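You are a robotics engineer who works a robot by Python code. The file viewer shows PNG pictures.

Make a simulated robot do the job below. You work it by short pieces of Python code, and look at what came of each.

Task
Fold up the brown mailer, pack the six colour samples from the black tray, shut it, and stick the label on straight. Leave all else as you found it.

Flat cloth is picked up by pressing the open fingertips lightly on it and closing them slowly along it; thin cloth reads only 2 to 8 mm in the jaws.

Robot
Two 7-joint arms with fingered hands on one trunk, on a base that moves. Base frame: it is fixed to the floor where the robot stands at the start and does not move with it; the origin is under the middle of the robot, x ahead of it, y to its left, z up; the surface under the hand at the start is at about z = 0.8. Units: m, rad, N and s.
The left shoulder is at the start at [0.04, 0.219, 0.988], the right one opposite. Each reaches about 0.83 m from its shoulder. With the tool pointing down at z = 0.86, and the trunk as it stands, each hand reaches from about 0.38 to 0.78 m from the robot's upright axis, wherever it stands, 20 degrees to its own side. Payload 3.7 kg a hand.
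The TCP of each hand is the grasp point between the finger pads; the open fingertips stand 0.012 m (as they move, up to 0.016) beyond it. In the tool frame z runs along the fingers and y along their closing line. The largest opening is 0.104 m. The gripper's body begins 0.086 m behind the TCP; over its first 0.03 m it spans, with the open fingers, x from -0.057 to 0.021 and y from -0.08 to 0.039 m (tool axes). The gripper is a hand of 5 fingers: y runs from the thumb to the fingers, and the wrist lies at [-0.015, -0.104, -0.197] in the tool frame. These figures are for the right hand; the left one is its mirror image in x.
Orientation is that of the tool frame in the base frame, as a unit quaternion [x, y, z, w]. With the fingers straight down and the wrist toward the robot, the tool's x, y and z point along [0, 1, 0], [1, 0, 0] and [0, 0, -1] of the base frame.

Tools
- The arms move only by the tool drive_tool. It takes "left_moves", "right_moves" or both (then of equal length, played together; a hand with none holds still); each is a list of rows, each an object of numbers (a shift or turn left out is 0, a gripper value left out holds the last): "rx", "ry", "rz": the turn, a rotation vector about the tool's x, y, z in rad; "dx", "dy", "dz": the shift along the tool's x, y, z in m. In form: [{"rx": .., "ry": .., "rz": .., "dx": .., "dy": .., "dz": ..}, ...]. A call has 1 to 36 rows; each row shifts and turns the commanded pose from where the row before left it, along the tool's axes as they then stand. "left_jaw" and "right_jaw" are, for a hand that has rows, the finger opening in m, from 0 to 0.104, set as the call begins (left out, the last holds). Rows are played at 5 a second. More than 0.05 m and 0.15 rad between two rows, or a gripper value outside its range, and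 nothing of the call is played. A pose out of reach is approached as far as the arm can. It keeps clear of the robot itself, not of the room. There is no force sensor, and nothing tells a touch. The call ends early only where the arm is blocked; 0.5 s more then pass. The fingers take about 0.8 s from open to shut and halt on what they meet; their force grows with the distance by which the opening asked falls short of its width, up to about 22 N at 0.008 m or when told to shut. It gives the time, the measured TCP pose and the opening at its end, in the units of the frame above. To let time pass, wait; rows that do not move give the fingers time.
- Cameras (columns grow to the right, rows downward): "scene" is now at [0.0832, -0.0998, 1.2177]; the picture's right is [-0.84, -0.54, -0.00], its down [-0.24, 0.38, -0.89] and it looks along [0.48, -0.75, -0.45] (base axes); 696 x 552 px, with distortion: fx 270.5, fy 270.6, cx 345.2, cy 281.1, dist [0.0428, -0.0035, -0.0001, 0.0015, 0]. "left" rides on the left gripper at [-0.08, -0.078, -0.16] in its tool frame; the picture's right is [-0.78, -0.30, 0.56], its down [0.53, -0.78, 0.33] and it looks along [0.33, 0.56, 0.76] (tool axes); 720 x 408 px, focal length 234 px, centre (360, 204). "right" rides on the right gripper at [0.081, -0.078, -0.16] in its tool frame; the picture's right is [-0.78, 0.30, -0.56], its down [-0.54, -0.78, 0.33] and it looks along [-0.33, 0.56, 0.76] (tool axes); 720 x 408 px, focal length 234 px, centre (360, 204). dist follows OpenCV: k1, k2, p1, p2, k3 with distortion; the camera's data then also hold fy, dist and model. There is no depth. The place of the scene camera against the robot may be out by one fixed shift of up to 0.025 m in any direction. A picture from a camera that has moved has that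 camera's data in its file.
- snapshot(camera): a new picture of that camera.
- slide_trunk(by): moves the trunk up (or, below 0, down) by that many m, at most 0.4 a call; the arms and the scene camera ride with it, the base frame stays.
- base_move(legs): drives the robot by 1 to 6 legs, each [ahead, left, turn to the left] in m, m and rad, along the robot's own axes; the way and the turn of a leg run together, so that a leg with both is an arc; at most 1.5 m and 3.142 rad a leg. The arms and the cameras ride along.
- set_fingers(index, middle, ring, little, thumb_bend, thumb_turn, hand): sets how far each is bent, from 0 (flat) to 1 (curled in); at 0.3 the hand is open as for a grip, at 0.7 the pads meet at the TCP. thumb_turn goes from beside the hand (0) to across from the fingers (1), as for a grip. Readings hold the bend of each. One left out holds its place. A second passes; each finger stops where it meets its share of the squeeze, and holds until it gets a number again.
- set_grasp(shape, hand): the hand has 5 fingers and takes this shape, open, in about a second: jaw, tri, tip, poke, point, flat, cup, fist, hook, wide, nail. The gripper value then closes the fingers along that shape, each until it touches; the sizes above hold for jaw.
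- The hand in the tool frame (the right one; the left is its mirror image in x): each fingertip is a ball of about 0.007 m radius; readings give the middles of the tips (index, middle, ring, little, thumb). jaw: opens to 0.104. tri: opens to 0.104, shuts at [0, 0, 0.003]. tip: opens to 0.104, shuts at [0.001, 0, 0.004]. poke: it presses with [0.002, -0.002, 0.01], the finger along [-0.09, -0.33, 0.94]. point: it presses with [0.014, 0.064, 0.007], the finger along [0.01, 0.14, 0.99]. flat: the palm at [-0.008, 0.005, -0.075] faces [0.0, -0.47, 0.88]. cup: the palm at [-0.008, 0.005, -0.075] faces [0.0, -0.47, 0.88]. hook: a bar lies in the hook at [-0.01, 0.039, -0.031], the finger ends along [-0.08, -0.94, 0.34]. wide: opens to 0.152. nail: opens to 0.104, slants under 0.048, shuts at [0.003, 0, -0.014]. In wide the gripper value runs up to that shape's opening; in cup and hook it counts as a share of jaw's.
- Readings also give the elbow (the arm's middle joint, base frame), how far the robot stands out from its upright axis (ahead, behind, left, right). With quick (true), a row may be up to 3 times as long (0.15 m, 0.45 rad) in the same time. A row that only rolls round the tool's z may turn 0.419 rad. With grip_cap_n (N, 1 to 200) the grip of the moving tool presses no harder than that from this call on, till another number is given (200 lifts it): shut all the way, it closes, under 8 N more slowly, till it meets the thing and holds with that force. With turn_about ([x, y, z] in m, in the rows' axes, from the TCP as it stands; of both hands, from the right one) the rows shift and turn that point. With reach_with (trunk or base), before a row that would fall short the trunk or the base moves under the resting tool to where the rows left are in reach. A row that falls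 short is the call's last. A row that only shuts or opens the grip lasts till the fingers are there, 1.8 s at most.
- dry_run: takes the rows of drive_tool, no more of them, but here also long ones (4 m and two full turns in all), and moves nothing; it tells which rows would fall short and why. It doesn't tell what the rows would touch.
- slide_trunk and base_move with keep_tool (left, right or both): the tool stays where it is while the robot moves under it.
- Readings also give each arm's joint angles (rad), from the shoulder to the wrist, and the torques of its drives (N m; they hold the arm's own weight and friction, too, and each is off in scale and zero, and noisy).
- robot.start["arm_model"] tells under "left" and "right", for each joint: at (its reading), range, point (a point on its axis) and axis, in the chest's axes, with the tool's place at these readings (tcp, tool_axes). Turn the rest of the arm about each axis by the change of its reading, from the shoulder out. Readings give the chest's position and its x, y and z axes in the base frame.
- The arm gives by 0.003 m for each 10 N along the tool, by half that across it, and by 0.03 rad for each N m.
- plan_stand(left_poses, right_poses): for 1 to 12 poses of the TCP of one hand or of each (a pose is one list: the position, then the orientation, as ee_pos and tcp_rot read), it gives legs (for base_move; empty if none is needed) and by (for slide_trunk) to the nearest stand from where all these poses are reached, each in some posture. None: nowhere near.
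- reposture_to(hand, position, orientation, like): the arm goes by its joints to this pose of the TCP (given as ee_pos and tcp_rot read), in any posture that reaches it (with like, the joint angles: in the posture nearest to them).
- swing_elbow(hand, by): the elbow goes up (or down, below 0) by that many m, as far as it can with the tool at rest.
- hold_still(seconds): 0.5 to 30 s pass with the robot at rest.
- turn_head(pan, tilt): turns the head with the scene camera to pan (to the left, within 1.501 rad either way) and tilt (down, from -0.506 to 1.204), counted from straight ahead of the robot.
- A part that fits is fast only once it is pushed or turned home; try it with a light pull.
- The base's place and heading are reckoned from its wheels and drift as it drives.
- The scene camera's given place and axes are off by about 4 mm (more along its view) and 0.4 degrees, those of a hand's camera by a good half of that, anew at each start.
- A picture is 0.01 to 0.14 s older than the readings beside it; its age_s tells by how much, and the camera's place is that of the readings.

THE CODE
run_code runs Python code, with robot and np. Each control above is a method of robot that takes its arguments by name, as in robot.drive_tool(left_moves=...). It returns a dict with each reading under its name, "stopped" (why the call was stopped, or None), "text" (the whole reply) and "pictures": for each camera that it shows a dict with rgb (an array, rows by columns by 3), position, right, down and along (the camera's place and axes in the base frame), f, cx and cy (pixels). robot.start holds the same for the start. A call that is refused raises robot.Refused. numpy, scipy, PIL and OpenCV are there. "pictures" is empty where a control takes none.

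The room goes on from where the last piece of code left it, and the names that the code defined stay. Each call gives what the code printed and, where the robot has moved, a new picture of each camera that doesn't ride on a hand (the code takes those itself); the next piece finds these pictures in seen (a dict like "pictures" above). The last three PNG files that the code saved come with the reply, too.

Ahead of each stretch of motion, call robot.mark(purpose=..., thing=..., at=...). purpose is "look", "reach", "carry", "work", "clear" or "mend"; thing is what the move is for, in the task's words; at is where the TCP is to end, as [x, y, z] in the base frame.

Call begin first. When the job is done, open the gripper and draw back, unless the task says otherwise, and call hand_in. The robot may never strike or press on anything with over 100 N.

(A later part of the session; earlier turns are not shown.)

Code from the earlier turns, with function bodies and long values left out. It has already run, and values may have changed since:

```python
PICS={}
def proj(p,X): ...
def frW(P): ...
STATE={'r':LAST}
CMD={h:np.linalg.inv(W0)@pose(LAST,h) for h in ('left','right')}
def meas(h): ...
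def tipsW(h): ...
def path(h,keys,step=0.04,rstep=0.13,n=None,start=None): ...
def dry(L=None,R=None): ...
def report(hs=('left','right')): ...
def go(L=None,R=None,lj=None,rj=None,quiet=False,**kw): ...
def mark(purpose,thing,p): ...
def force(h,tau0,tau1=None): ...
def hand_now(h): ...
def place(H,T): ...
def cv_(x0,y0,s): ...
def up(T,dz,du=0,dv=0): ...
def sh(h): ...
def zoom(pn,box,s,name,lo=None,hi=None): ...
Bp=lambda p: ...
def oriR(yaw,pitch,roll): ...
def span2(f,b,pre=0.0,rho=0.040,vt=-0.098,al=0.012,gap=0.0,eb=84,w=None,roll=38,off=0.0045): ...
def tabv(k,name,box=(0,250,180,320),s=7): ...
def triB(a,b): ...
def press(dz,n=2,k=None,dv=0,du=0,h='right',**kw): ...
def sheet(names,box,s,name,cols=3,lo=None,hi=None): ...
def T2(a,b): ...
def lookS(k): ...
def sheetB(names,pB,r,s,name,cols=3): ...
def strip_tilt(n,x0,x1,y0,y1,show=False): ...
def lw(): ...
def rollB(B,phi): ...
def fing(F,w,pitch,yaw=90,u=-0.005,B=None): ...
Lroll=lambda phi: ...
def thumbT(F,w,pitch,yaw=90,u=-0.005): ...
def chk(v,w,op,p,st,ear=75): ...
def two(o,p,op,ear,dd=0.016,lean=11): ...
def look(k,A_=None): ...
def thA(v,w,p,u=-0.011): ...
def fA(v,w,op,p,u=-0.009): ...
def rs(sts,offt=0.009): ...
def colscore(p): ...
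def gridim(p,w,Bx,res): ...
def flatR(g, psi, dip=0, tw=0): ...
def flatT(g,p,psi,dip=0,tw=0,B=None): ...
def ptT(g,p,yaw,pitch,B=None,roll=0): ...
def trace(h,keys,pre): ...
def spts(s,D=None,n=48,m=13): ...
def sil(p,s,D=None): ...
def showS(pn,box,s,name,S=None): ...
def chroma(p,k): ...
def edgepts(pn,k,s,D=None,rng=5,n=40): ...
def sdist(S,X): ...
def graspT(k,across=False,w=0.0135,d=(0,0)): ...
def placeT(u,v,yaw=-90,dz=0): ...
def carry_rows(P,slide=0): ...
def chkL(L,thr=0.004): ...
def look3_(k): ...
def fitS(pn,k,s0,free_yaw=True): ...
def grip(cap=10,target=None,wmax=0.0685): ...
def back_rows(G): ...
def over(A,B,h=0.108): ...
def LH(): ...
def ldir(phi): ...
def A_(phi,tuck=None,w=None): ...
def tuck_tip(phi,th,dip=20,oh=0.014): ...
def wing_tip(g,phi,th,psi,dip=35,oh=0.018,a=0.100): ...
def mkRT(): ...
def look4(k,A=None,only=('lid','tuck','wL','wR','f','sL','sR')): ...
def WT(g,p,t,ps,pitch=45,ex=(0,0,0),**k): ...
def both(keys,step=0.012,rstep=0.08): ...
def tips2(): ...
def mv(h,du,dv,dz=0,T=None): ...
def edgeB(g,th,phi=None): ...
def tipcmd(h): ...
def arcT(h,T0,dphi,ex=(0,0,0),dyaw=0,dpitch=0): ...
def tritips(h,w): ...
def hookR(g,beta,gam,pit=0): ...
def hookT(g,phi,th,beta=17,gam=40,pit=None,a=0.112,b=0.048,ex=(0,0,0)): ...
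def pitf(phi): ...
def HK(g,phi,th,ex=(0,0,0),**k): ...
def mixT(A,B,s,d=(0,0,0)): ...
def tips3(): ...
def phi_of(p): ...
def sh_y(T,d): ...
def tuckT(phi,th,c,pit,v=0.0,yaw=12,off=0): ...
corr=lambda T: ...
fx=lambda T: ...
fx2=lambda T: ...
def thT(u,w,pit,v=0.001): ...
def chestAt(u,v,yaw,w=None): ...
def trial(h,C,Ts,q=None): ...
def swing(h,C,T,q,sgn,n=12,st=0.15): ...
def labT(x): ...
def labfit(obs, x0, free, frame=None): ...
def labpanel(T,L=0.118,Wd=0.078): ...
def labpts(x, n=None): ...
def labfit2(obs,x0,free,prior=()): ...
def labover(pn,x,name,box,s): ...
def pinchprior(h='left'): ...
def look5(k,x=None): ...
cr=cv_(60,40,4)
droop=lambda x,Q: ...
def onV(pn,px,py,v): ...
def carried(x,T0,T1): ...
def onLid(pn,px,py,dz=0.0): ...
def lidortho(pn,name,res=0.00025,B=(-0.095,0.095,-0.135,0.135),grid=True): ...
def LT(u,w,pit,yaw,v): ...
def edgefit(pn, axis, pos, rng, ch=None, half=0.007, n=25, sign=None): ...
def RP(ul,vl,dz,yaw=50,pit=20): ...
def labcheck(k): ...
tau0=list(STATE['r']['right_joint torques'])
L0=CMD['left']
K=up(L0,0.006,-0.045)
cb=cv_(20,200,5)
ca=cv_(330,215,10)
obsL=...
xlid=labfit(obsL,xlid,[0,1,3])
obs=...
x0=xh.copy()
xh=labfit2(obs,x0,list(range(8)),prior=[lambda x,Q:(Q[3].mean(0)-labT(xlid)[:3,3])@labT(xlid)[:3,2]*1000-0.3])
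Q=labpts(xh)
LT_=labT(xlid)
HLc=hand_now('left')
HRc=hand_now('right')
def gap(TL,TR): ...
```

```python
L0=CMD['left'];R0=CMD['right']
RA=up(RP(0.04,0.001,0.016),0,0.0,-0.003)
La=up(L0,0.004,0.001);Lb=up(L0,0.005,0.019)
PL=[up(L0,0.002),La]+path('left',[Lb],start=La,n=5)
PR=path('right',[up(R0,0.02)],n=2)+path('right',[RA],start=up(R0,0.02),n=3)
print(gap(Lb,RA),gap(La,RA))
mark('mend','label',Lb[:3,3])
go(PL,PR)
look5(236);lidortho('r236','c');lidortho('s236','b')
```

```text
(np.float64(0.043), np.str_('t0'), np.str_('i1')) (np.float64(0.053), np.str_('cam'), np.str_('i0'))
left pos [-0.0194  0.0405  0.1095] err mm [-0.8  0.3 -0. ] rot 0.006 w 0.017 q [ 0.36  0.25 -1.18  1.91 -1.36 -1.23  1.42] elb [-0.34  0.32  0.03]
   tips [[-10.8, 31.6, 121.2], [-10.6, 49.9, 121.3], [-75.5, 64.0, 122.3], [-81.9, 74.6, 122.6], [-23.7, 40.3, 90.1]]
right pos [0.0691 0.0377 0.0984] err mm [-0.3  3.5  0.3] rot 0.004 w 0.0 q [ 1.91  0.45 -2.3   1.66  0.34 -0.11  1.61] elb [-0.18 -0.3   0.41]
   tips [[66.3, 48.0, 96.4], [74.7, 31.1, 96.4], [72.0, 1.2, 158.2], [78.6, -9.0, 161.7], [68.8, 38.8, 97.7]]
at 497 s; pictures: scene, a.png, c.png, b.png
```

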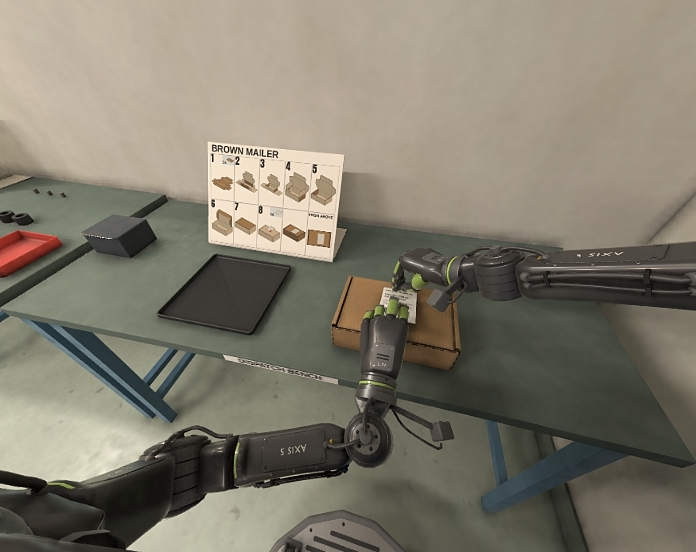

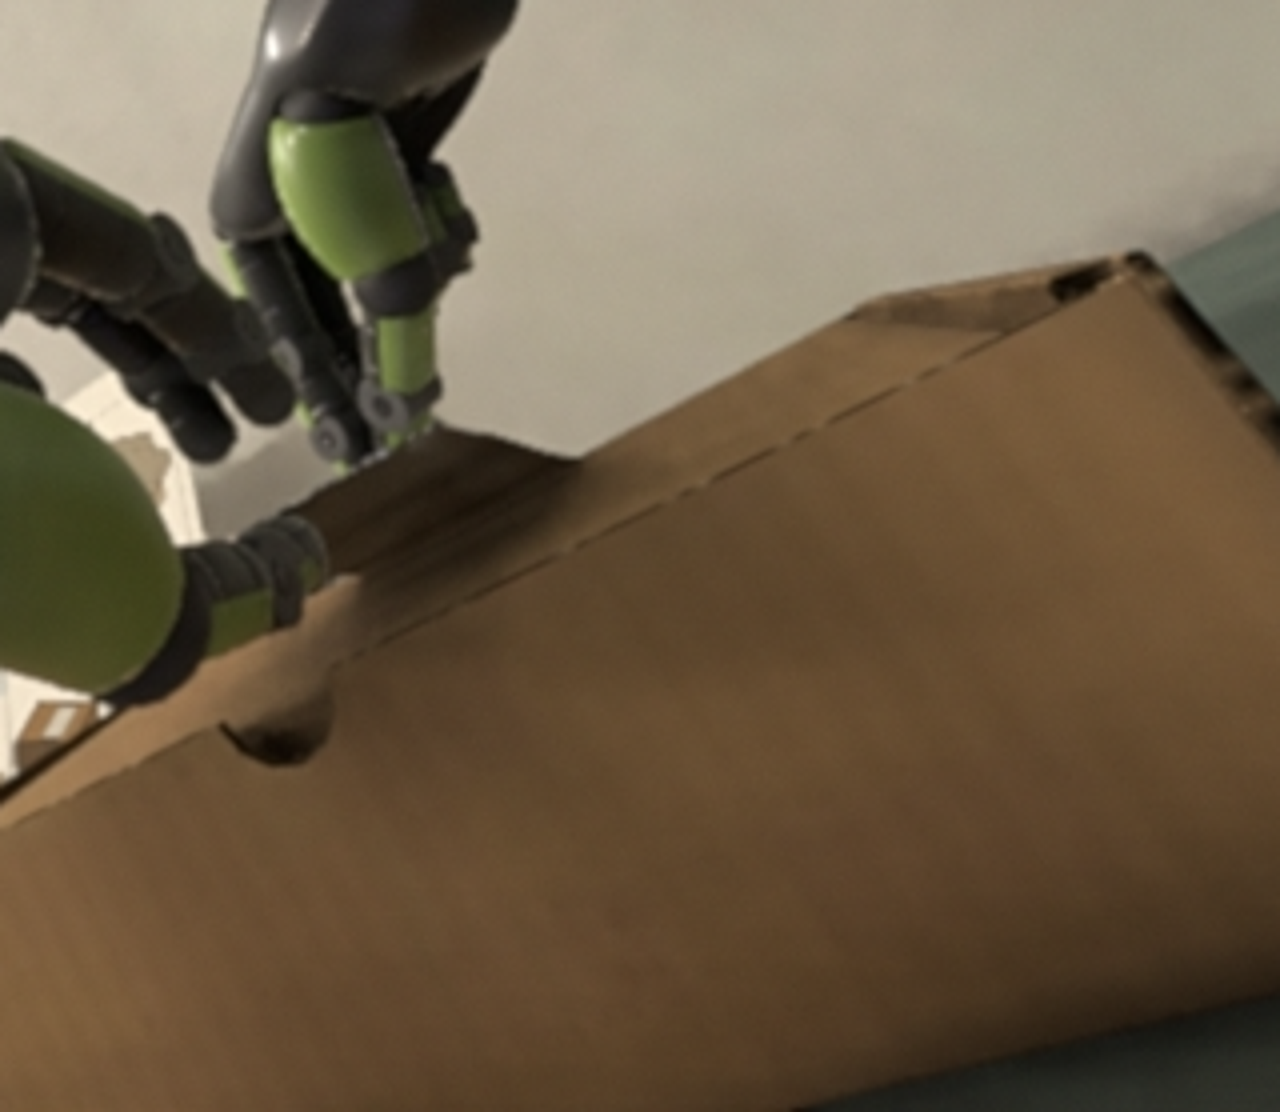

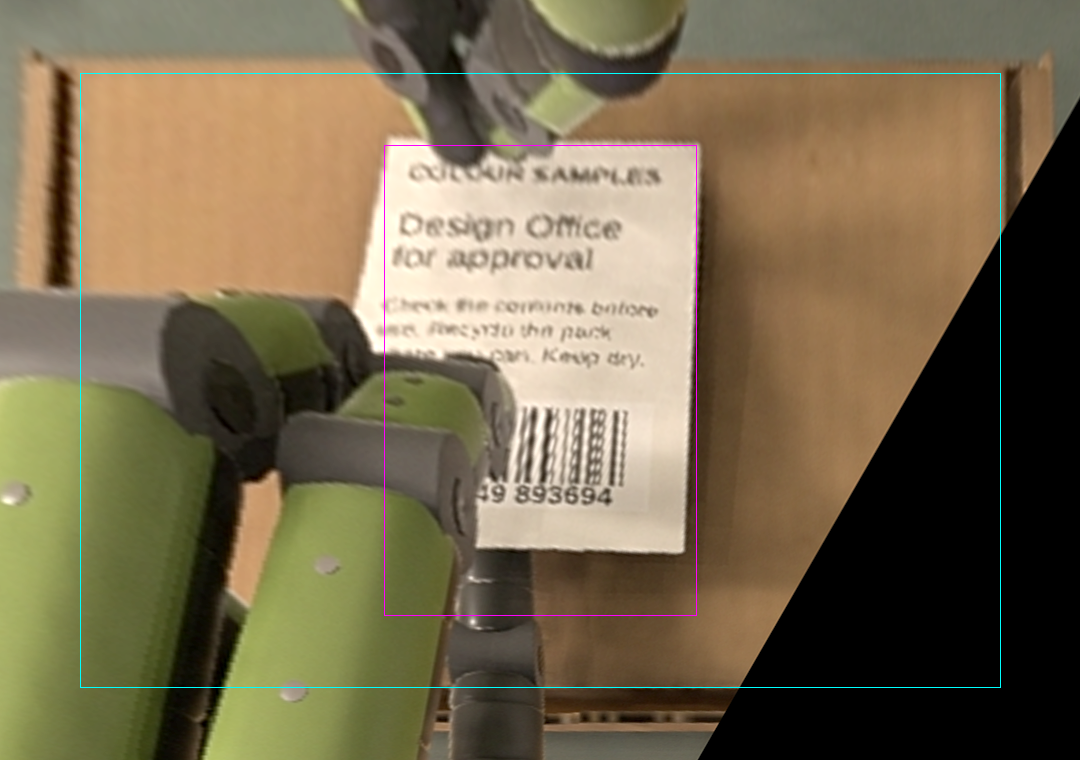

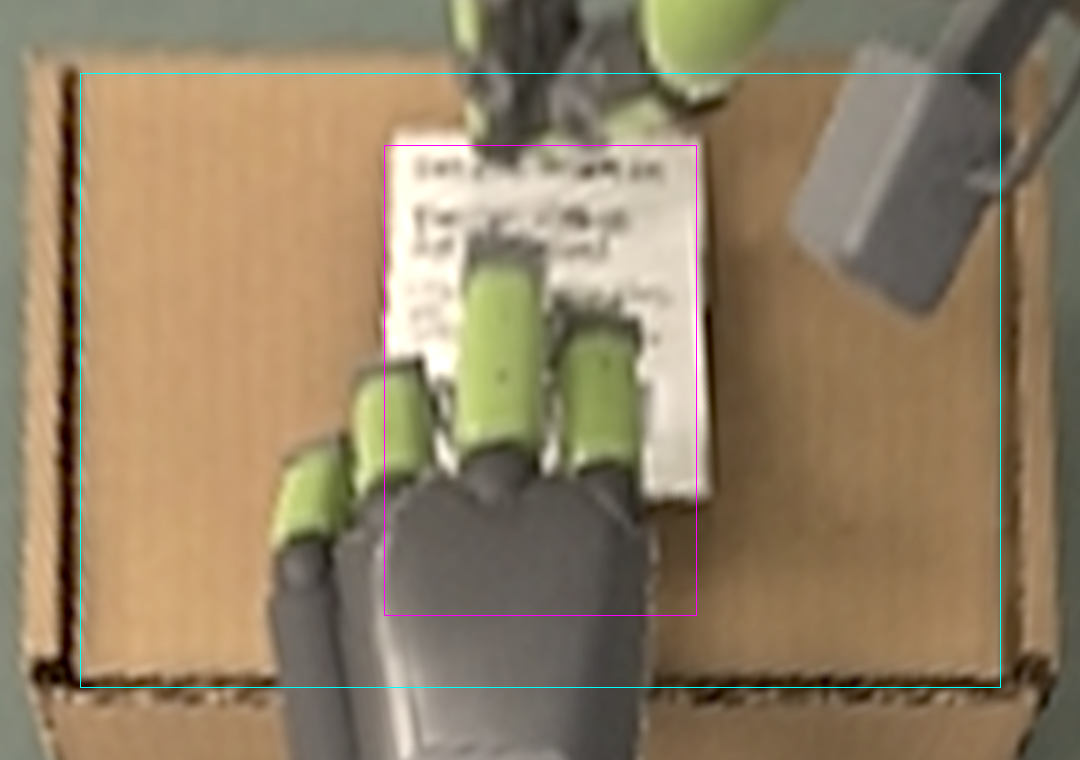

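```python
tau0=list(STATE['r']['right_joint torques'])
R0=CMD['right'];K=up(R0,0.078-R0[2,3])
mark('work','label',K[:3,3])
go(R=path('right',[up(R0,-0.012)],n=2)+path('right',[K],n=3,start=up(R0,-0.012)));print(force('right',tau0).round(1))
L0=CMD['left'];K=up(L0,0.001,-0.02)
mark('clear','label',K[:3,3])
go(L=path('left',[K],n=4))
look5(237);lidortho('r237','c');lidortho('s237','b')
```

```text
right pos [0.0696 0.0366 0.0832] err mm [0.2 2.4 5.2] rot 0.006 w 0.0 q [ 1.85  0.46 -2.26  1.65  0.31 -0.13  1.59] elb [-0.17 -0.3   0.39]
   tips [[66.8, 46.9, 81.2], [75.2, 30.0, 81.2], [72.2, -0.0, 143.0], [78.8, -10.2, 146.5], [68.9, 37.4, 82.8]]
[ 1.2 -0.1 -9.2]
left pos [-0.0387  0.0414  0.1093] err mm [-0.1  1.2 -1.2] rot 0.002 w 0.015 q [ 0.33  0.26 -1.2   1.95 -1.39 -1.25  1.4 ] elb [-0.35  0.32  0.03]
   tips [[-30.1, 32.3, 121.0], [-29.9, 50.7, 121.1], [-94.7, 65.1, 122.1], [-101.1, 75.6, 122.4], [-41.7, 40.4, 92.5]]
at 500 s; pictures: scene, a.png, c.png, b.png
```

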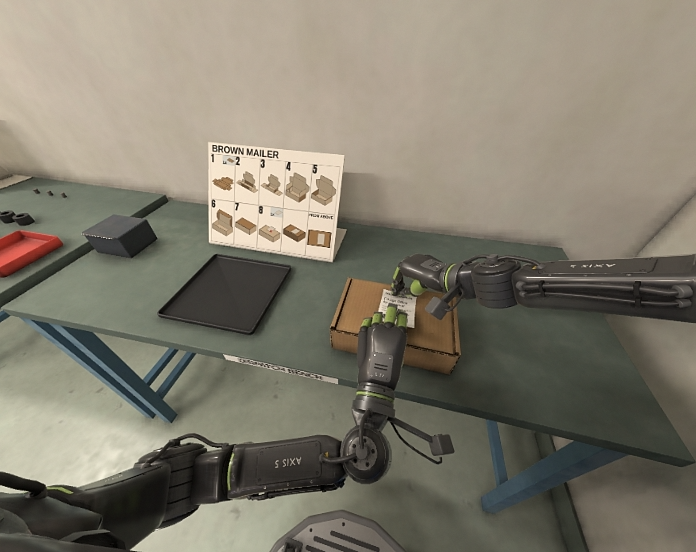

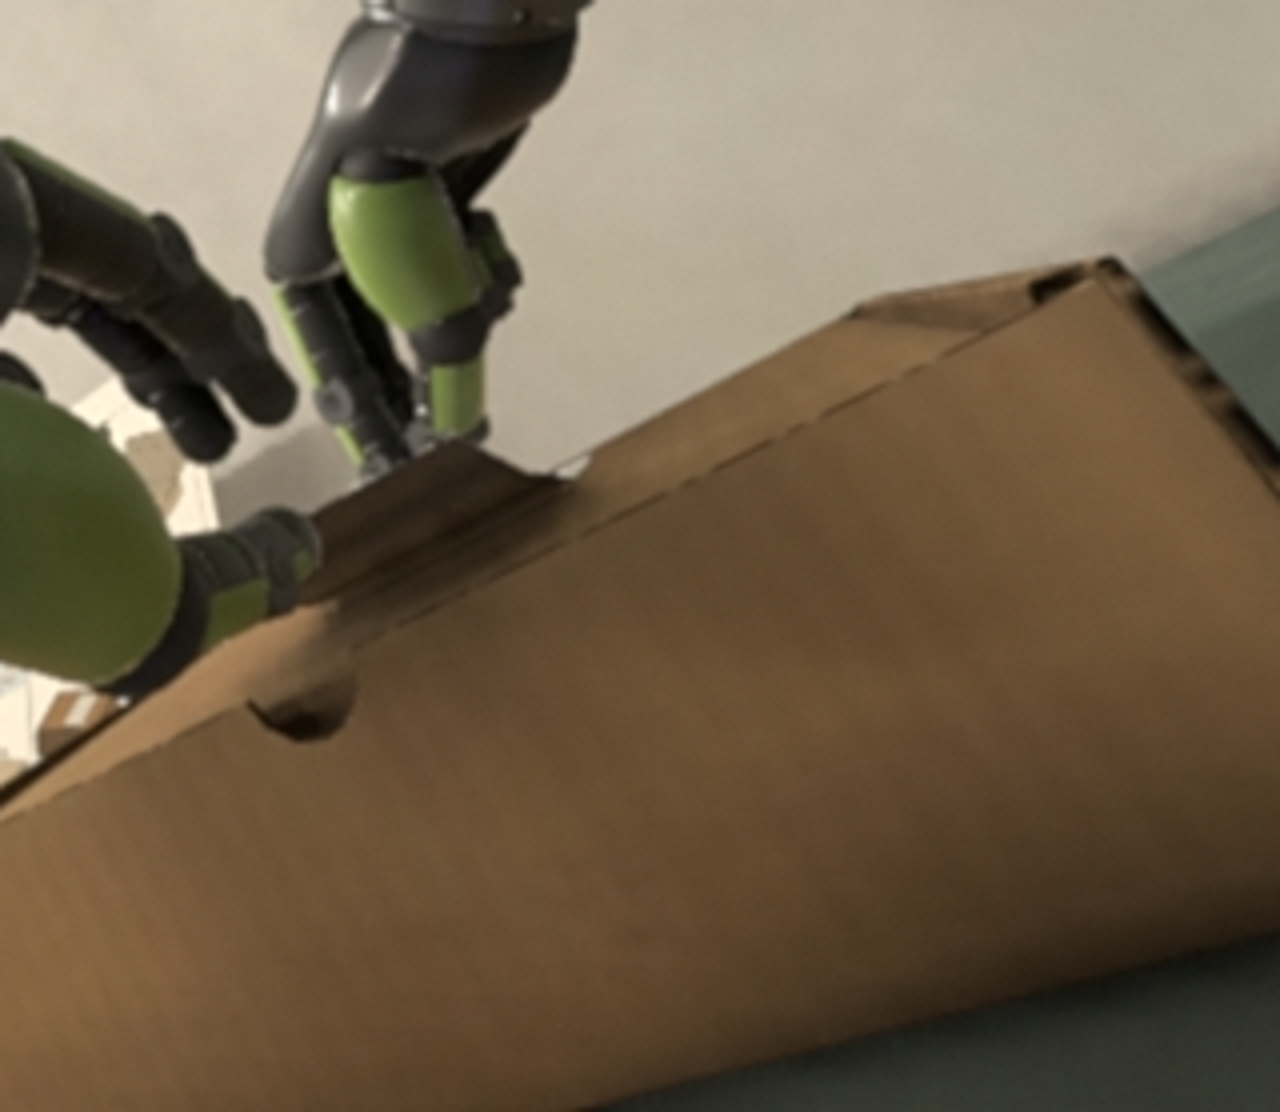

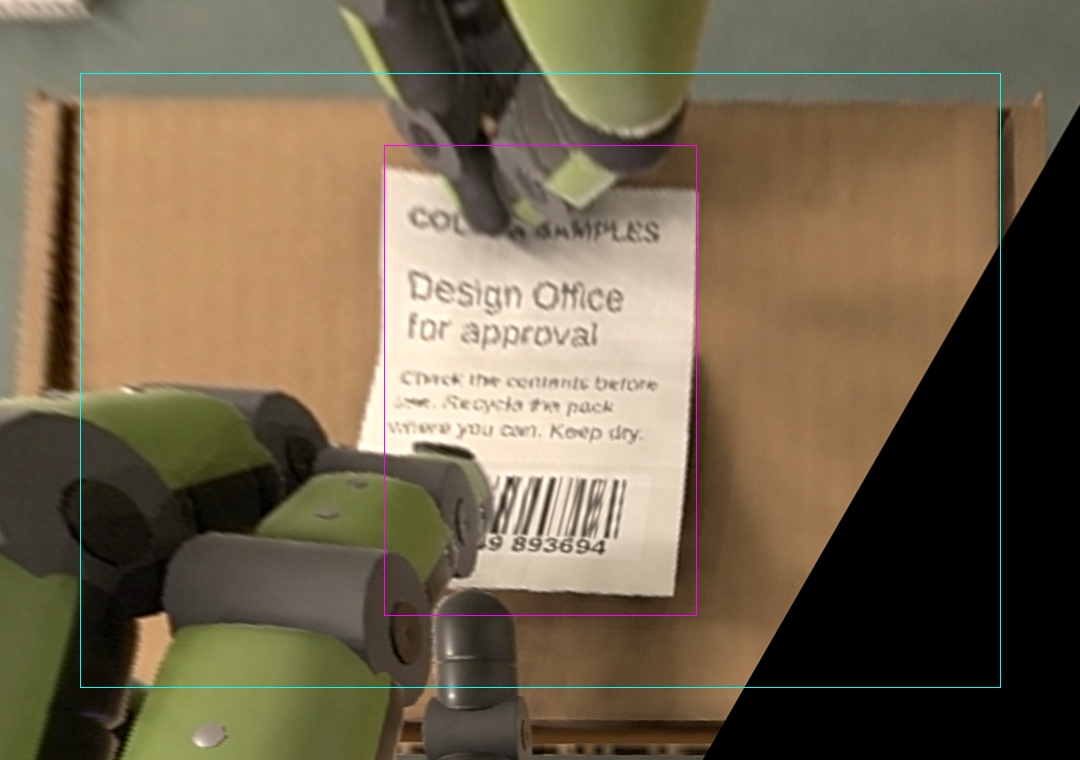

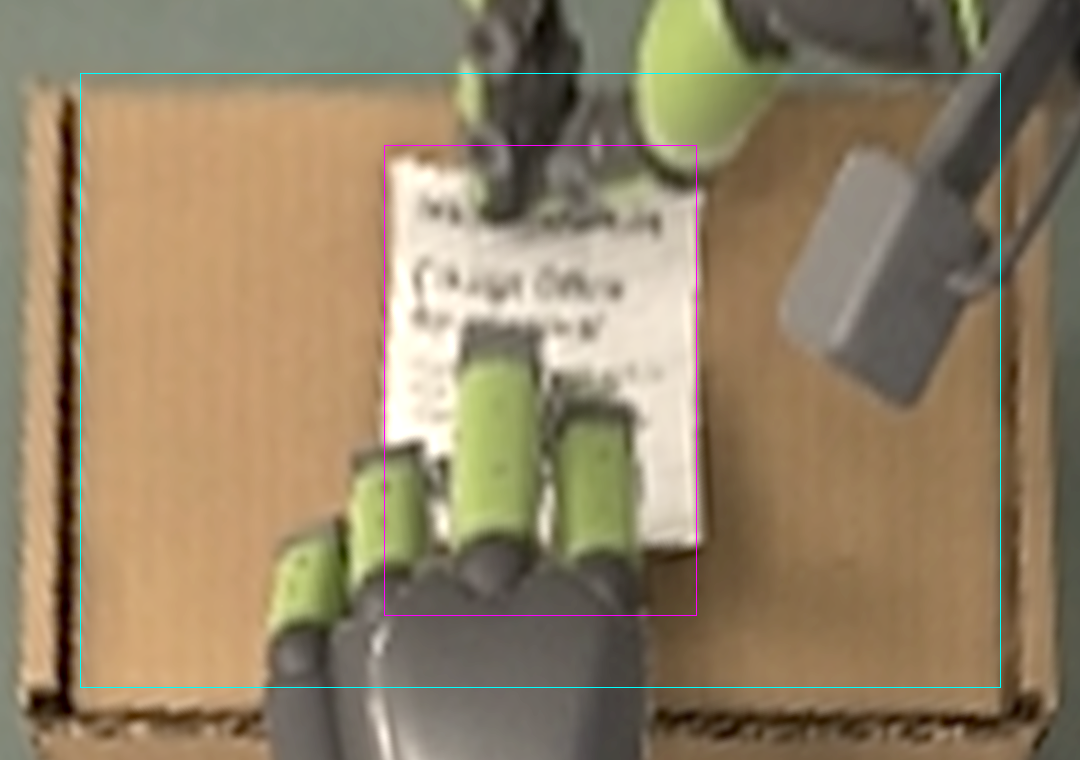

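```python
print(STATE['r']['left_fingertips'],STATE['r']['left_joint torques'],STATE['r']['right_joint torques'],force('right',tau0).round(1));report(['right'])
zoom('l237',(345,220,465,310),11,'a');zoom('r237',(110,200,290,380),7,'b');zoom('l236',(345,220,465,310),11,'c')
```

```text
[[-0.0092, 0.0139, 0.0038], [0.0091, 0.0142, 0.0044], [0.0249, -0.0071, -0.0565], [0.0356, -0.0089, -0.0624], [-0.0009, -0.0168, 0.0029]] [9.14, -4.33, 1.86, 7.45, -0.92, 0.33, -0.01] [12.47, -1.15, 3.84, -0.7, -0.15, -0.33, -0.3] [ 0.  -1.4 -7.1]
right pos [0.0693 0.0364 0.0832] err mm [-0.1  2.2  5.2] rot 0.005 w 0.0 q [ 1.85  0.46 -2.26  1.64  0.31 -0.13  1.59] elb [-0.17 -0.3   0.39]
   tips [[64.9, 47.8, 80.9], [75.0, 29.9, 81.2], [72.0, -0.2, 143.0], [78.6, -10.3, 146.5], [68.6, 37.2, 82.8]]
at 500 s; pictures: a.png, b.png, c.png
```

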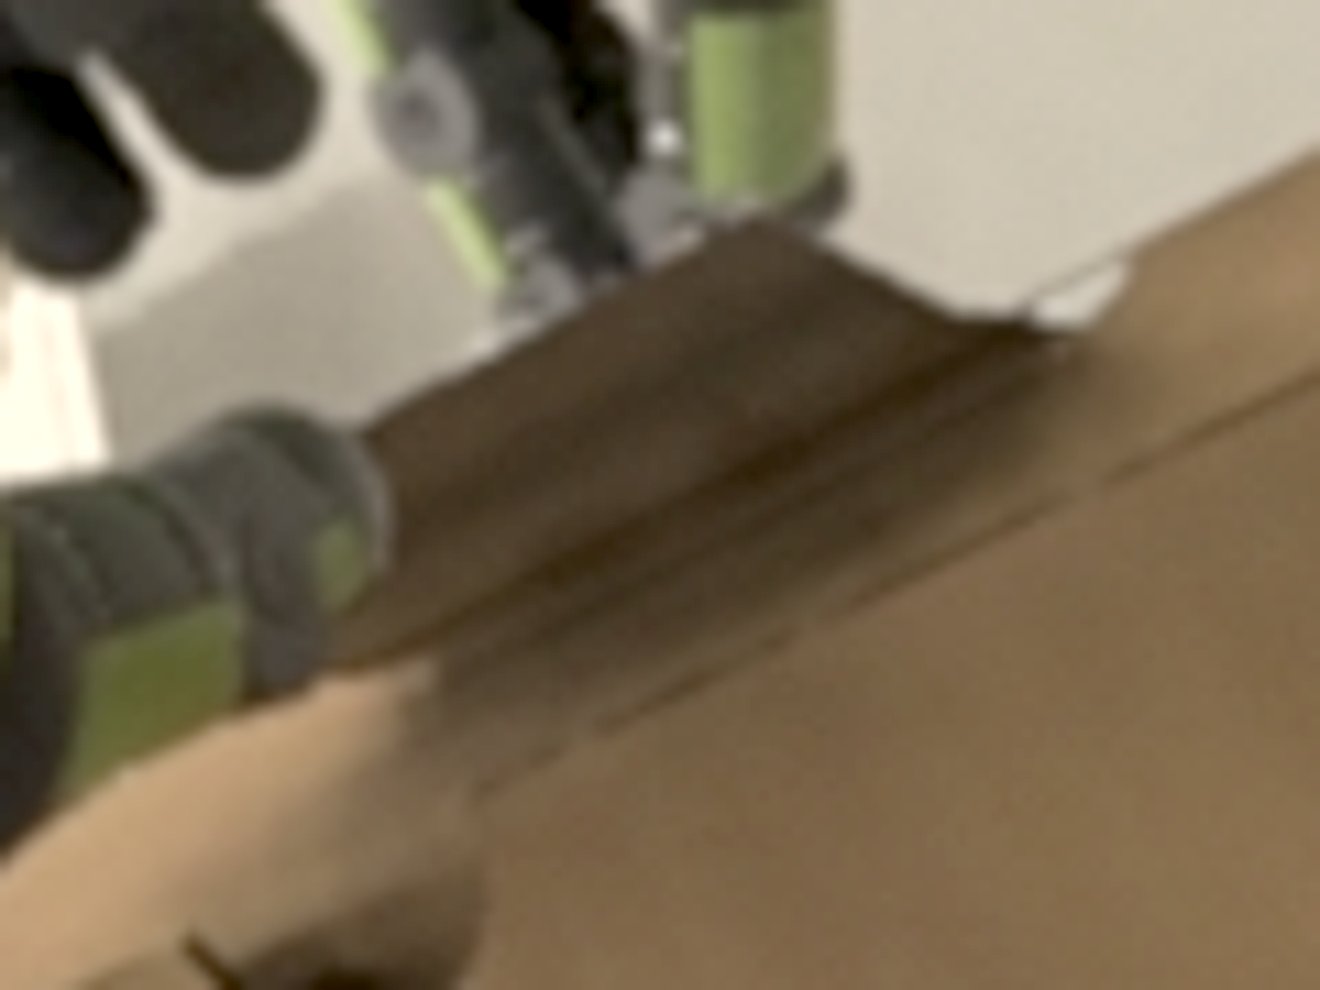

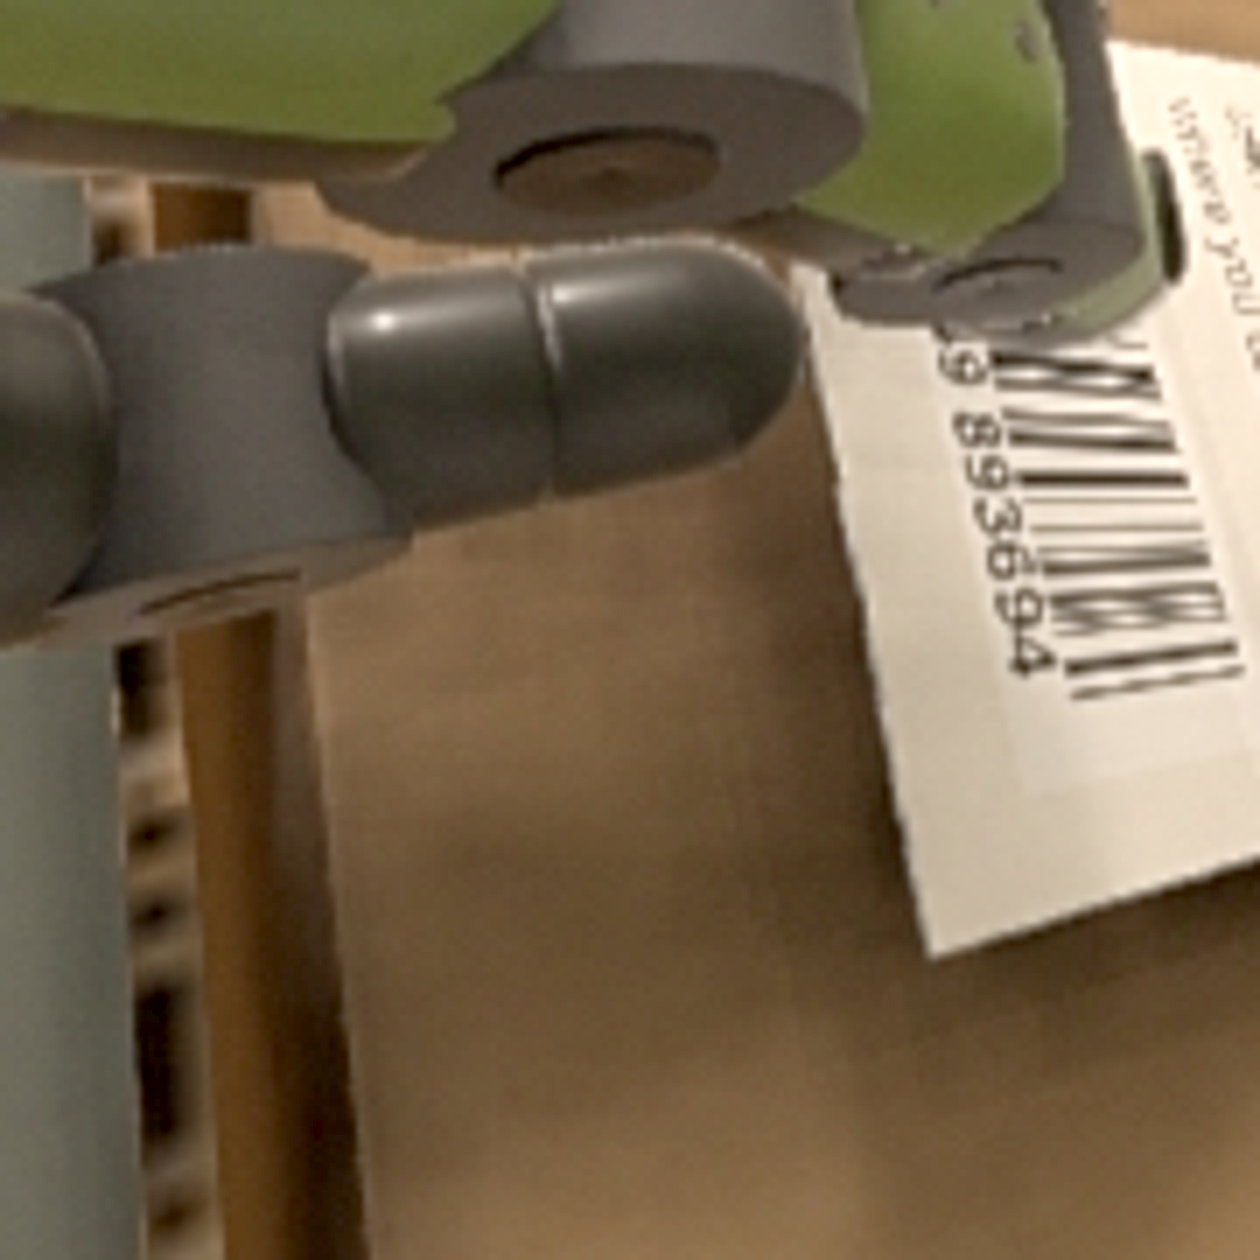

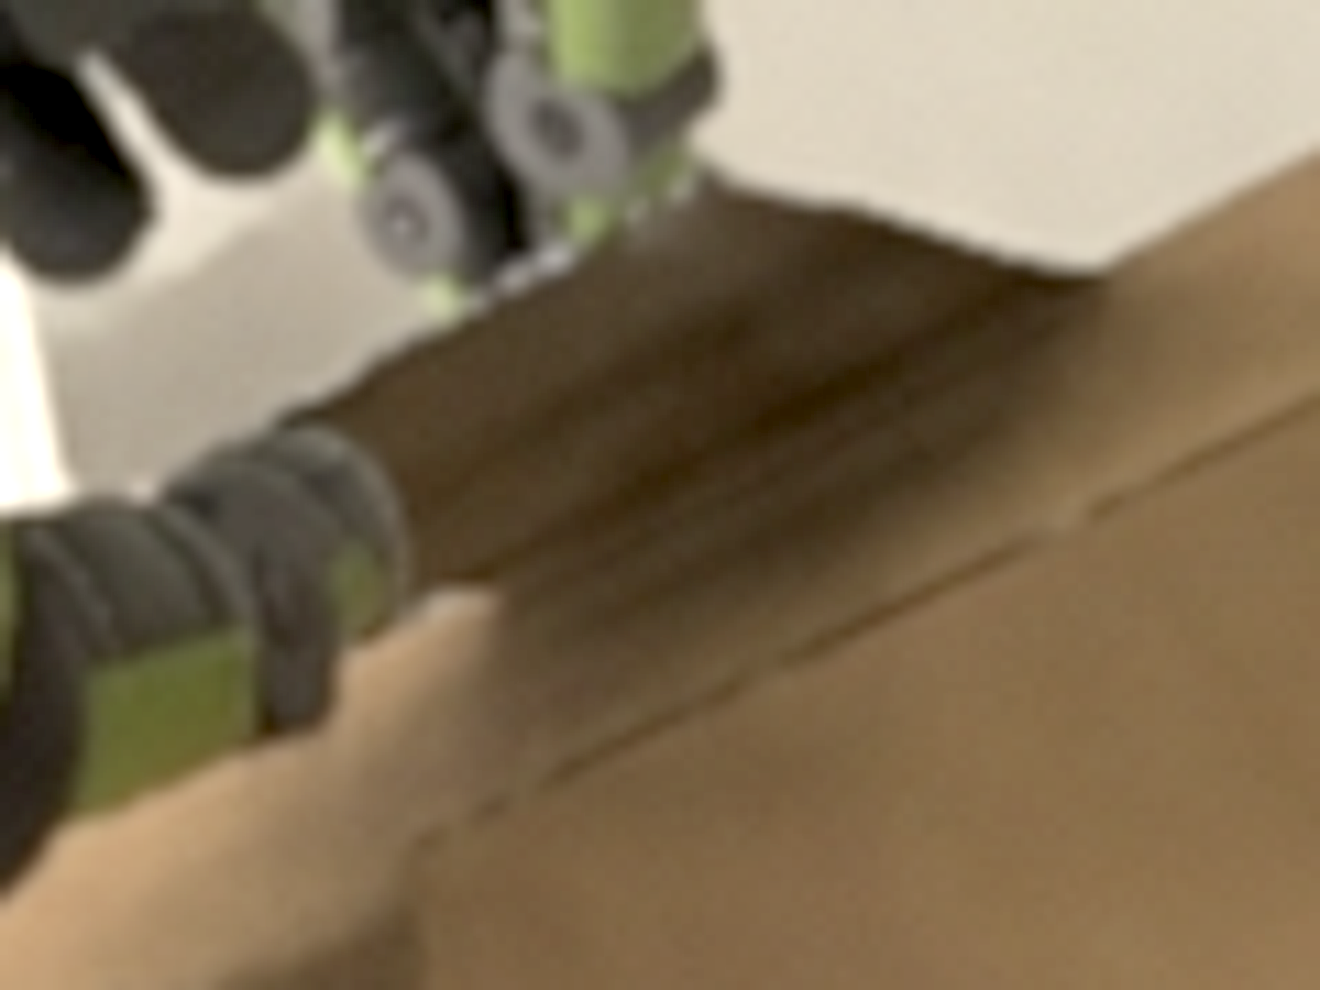

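```python
obsL=[('r237',('BR','BL'),*[float(a) for a in (proj(PICS['r237'],frW((labT(xlid)@[0.095-y*0.00025,0.135-x*0.00025,0,1])[:3]))[0]+0.25)*2]) for x,y in ((150,97),(330,100),(750,104),(950,107))]
xlid=labfit(obsL,xlid,[0,3])
HLc=hand_now('left');HRc=hand_now('right')
for y,pi in ((50,20),(65,20),(80,20),(80,10),(95,15)):
    print(y,pi,[gap(meas('left'),RP(ul,0.002,0,y,pi)) for ul in (0.005,-0.005)])
R0=CMD['right'];RA=up(RP(0.012,0.001,0.028,62,18),0,0,-0.003)
PR=path('right',[up(R0,0.018)],n=3)+path('right',[RA],start=up(R0,0.018),n=3)
print(gap(meas('left'),RA));r=dry(R=PR+[RP(0.003,0.001,-0.01,62,18)])
mark('mend','label',RA[:3,3])
go(R=PR)
look5(238);lidortho('r238','c');lidortho('s238','b')
```

```text
[ 0.0233  0.0381  0.0715 -0.2555 -2.1914  0.      0.1537  0.2302] res [ 0.  -0.1  0.1 -0. ]
50 20 [(np.float64(0.018), np.str_('t0'), np.str_('i2')), (np.float64(0.011), np.str_('t0'), np.str_('i2'))]
65 20 [(np.float64(0.028), np.str_('t0'), np.str_('i2')), (np.float64(0.021), np.str_('t0'), np.str_('i2'))]
80 20 [(np.float64(0.035), np.str_('i0'), np.str_('m2')), (np.float64(0.025), np.str_('i0'), np.str_('m2'))]
80 10 [(np.float64(0.037), np.str_('i0'), np.str_('m2')), (np.float64(0.027), np.str_('i0'), np.str_('m2'))]
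95 15 [(np.float64(0.032), np.str_('i0'), np.str_('m2')), (np.float64(0.022), np.str_('i0'), np.str_('m2'))]
(np.float64(0.042), np.str_('t1'), np.str_('i2'))
every row is in reach
right fingertips at the last pose, as now bent (base frame): [[0.412, -0.519, 0.872], [0.421, -0.537, 0.872], [0.418, -0.565, 0.935], [0.424, -0.575, 0.939], [0.415, -0.529, 0.873]]
right pos [0.0334 0.0359 0.1098] err mm [-1.   1.7  0.3] rot 0.002 w 0.0 q [ 2.    0.45 -2.38  1.7   0.33  0.1   1.56] elb [-0.18 -0.3   0.43]
   tips [[28.2, 45.4, 107.2], [40.4, 30.6, 107.9], [44.8, 2.8, 170.6], [53.4, -5.6, 174.3], [32.6, 36.5, 109.4]]
at 502 s; pictures: scene, a.png, c.png, b.png
```

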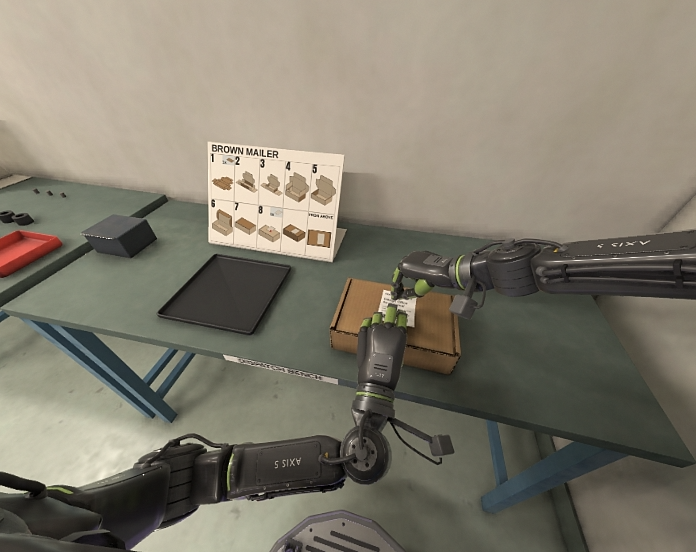

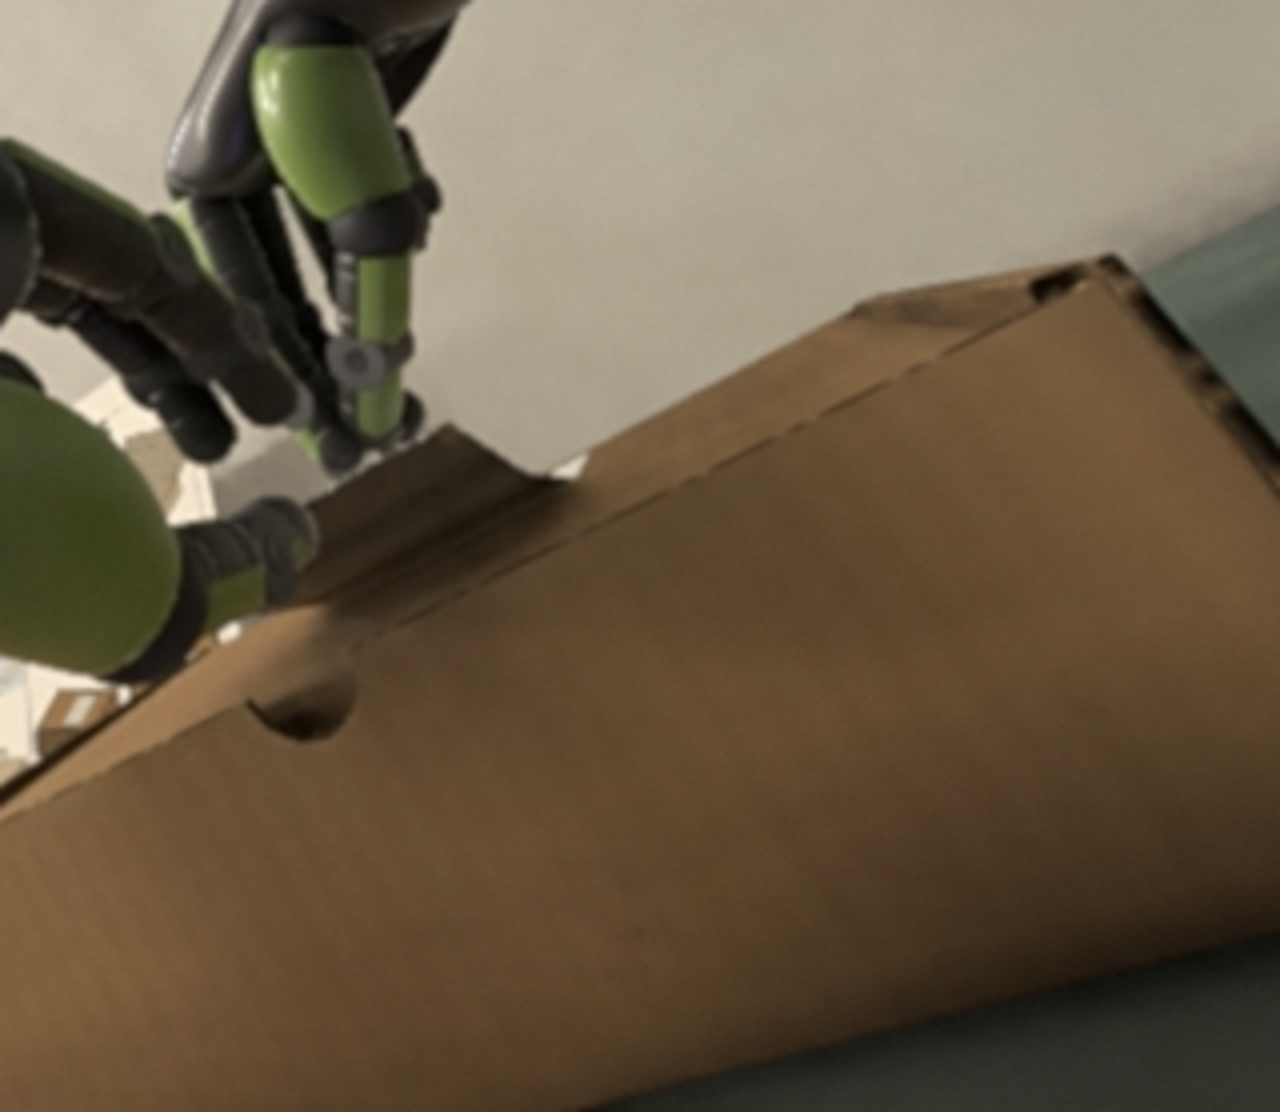

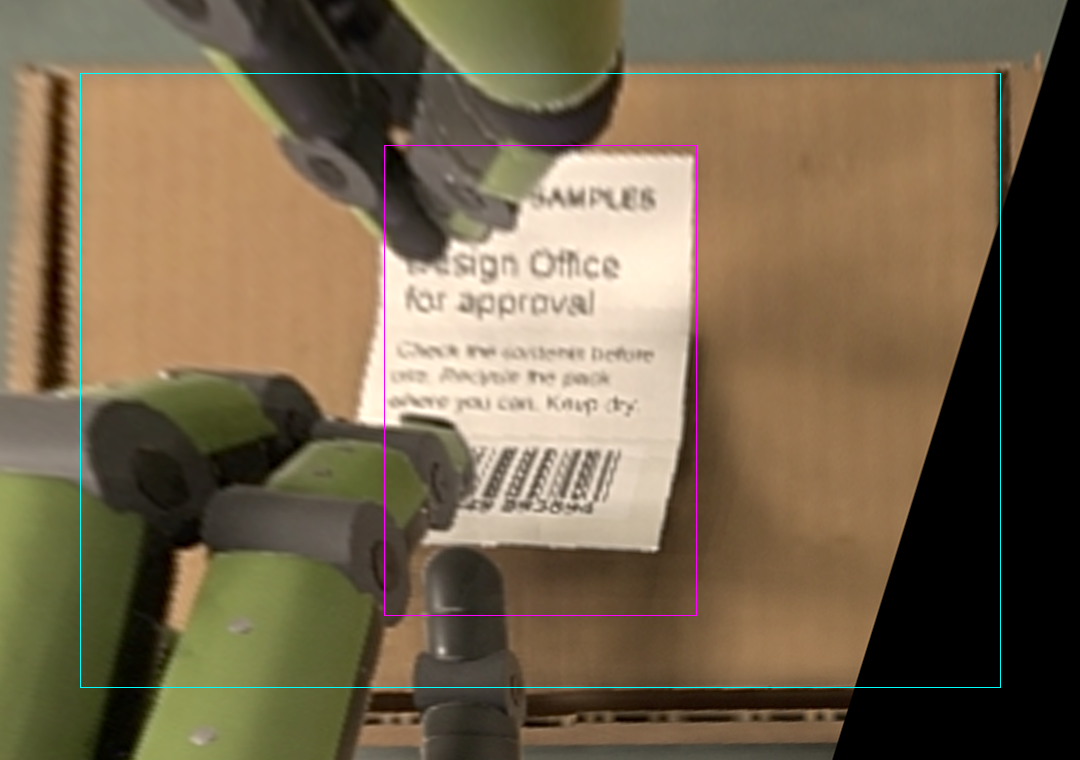

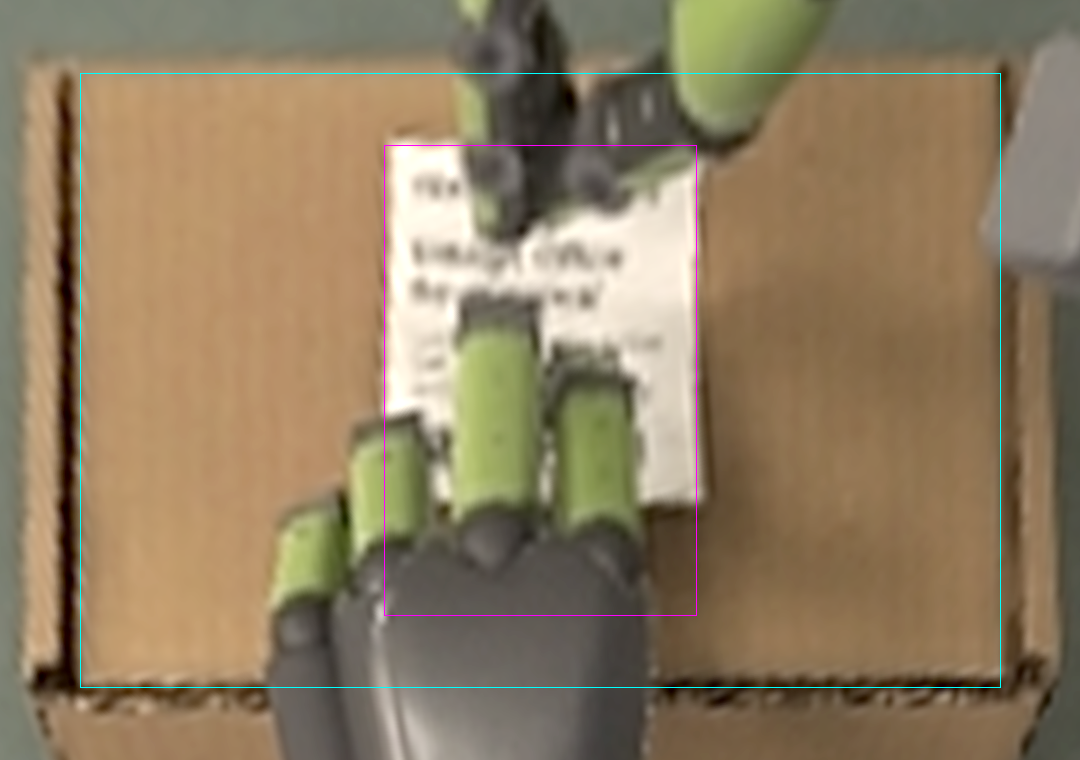

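```python
tau0=list(STATE['r']['right_joint torques'])
K0=up(RP(-0.002,0.001,0.012,62,18),0,0.0005,-0.002);K1=up(K0,-0.012);K2=up(K0,-0.0225)
PR=path('right',[K0],n=2)+path('right',[K1],start=K0,n=3)+path('right',[K2],start=K1,n=3)
L0=CMD['left'];L1=up(L0,-0.0065,-0.001)
PL=[L0,L0]+path('left',[L1],n=3)
mark('work','label',K1[:3,3])
go(PL,PR);print(force('right',tau0).round(1))
look5(239);lidortho('r239','c');lidortho('s239','b')
```

```text
left pos [-0.039   0.0417  0.1043] err mm [0.6 1.5 0.3] rot 0.002 w 0.0134 q [ 0.32  0.26 -1.2   1.94 -1.4  -1.25  1.42] elb [-0.35  0.33  0.02]
   tips [[-30.4, 32.7, 116.1], [-30.2, 51.0, 116.1], [-95.0, 65.4, 116.9], [-101.4, 76.0, 117.2], [-40.5, 41.6, 89.4]]
right pos [0.0212 0.0382 0.0814] err mm [ 0.1  2.7 10.9] rot 0.012 w 0.0 q [ 1.9   0.49 -2.32  1.72  0.3   0.02  1.5 ] elb [-0.18 -0.31  0.4 ]
   tips [[15.7, 48.7, 79.4], [29.1, 33.2, 80.4], [31.8, 4.9, 142.2], [40.4, -3.6, 145.9], [20.5, 39.0, 81.0]]
[ -1.4  -1.2 -16.6]
at 504 s; pictures: scene, a.png, c.png, b.png
```

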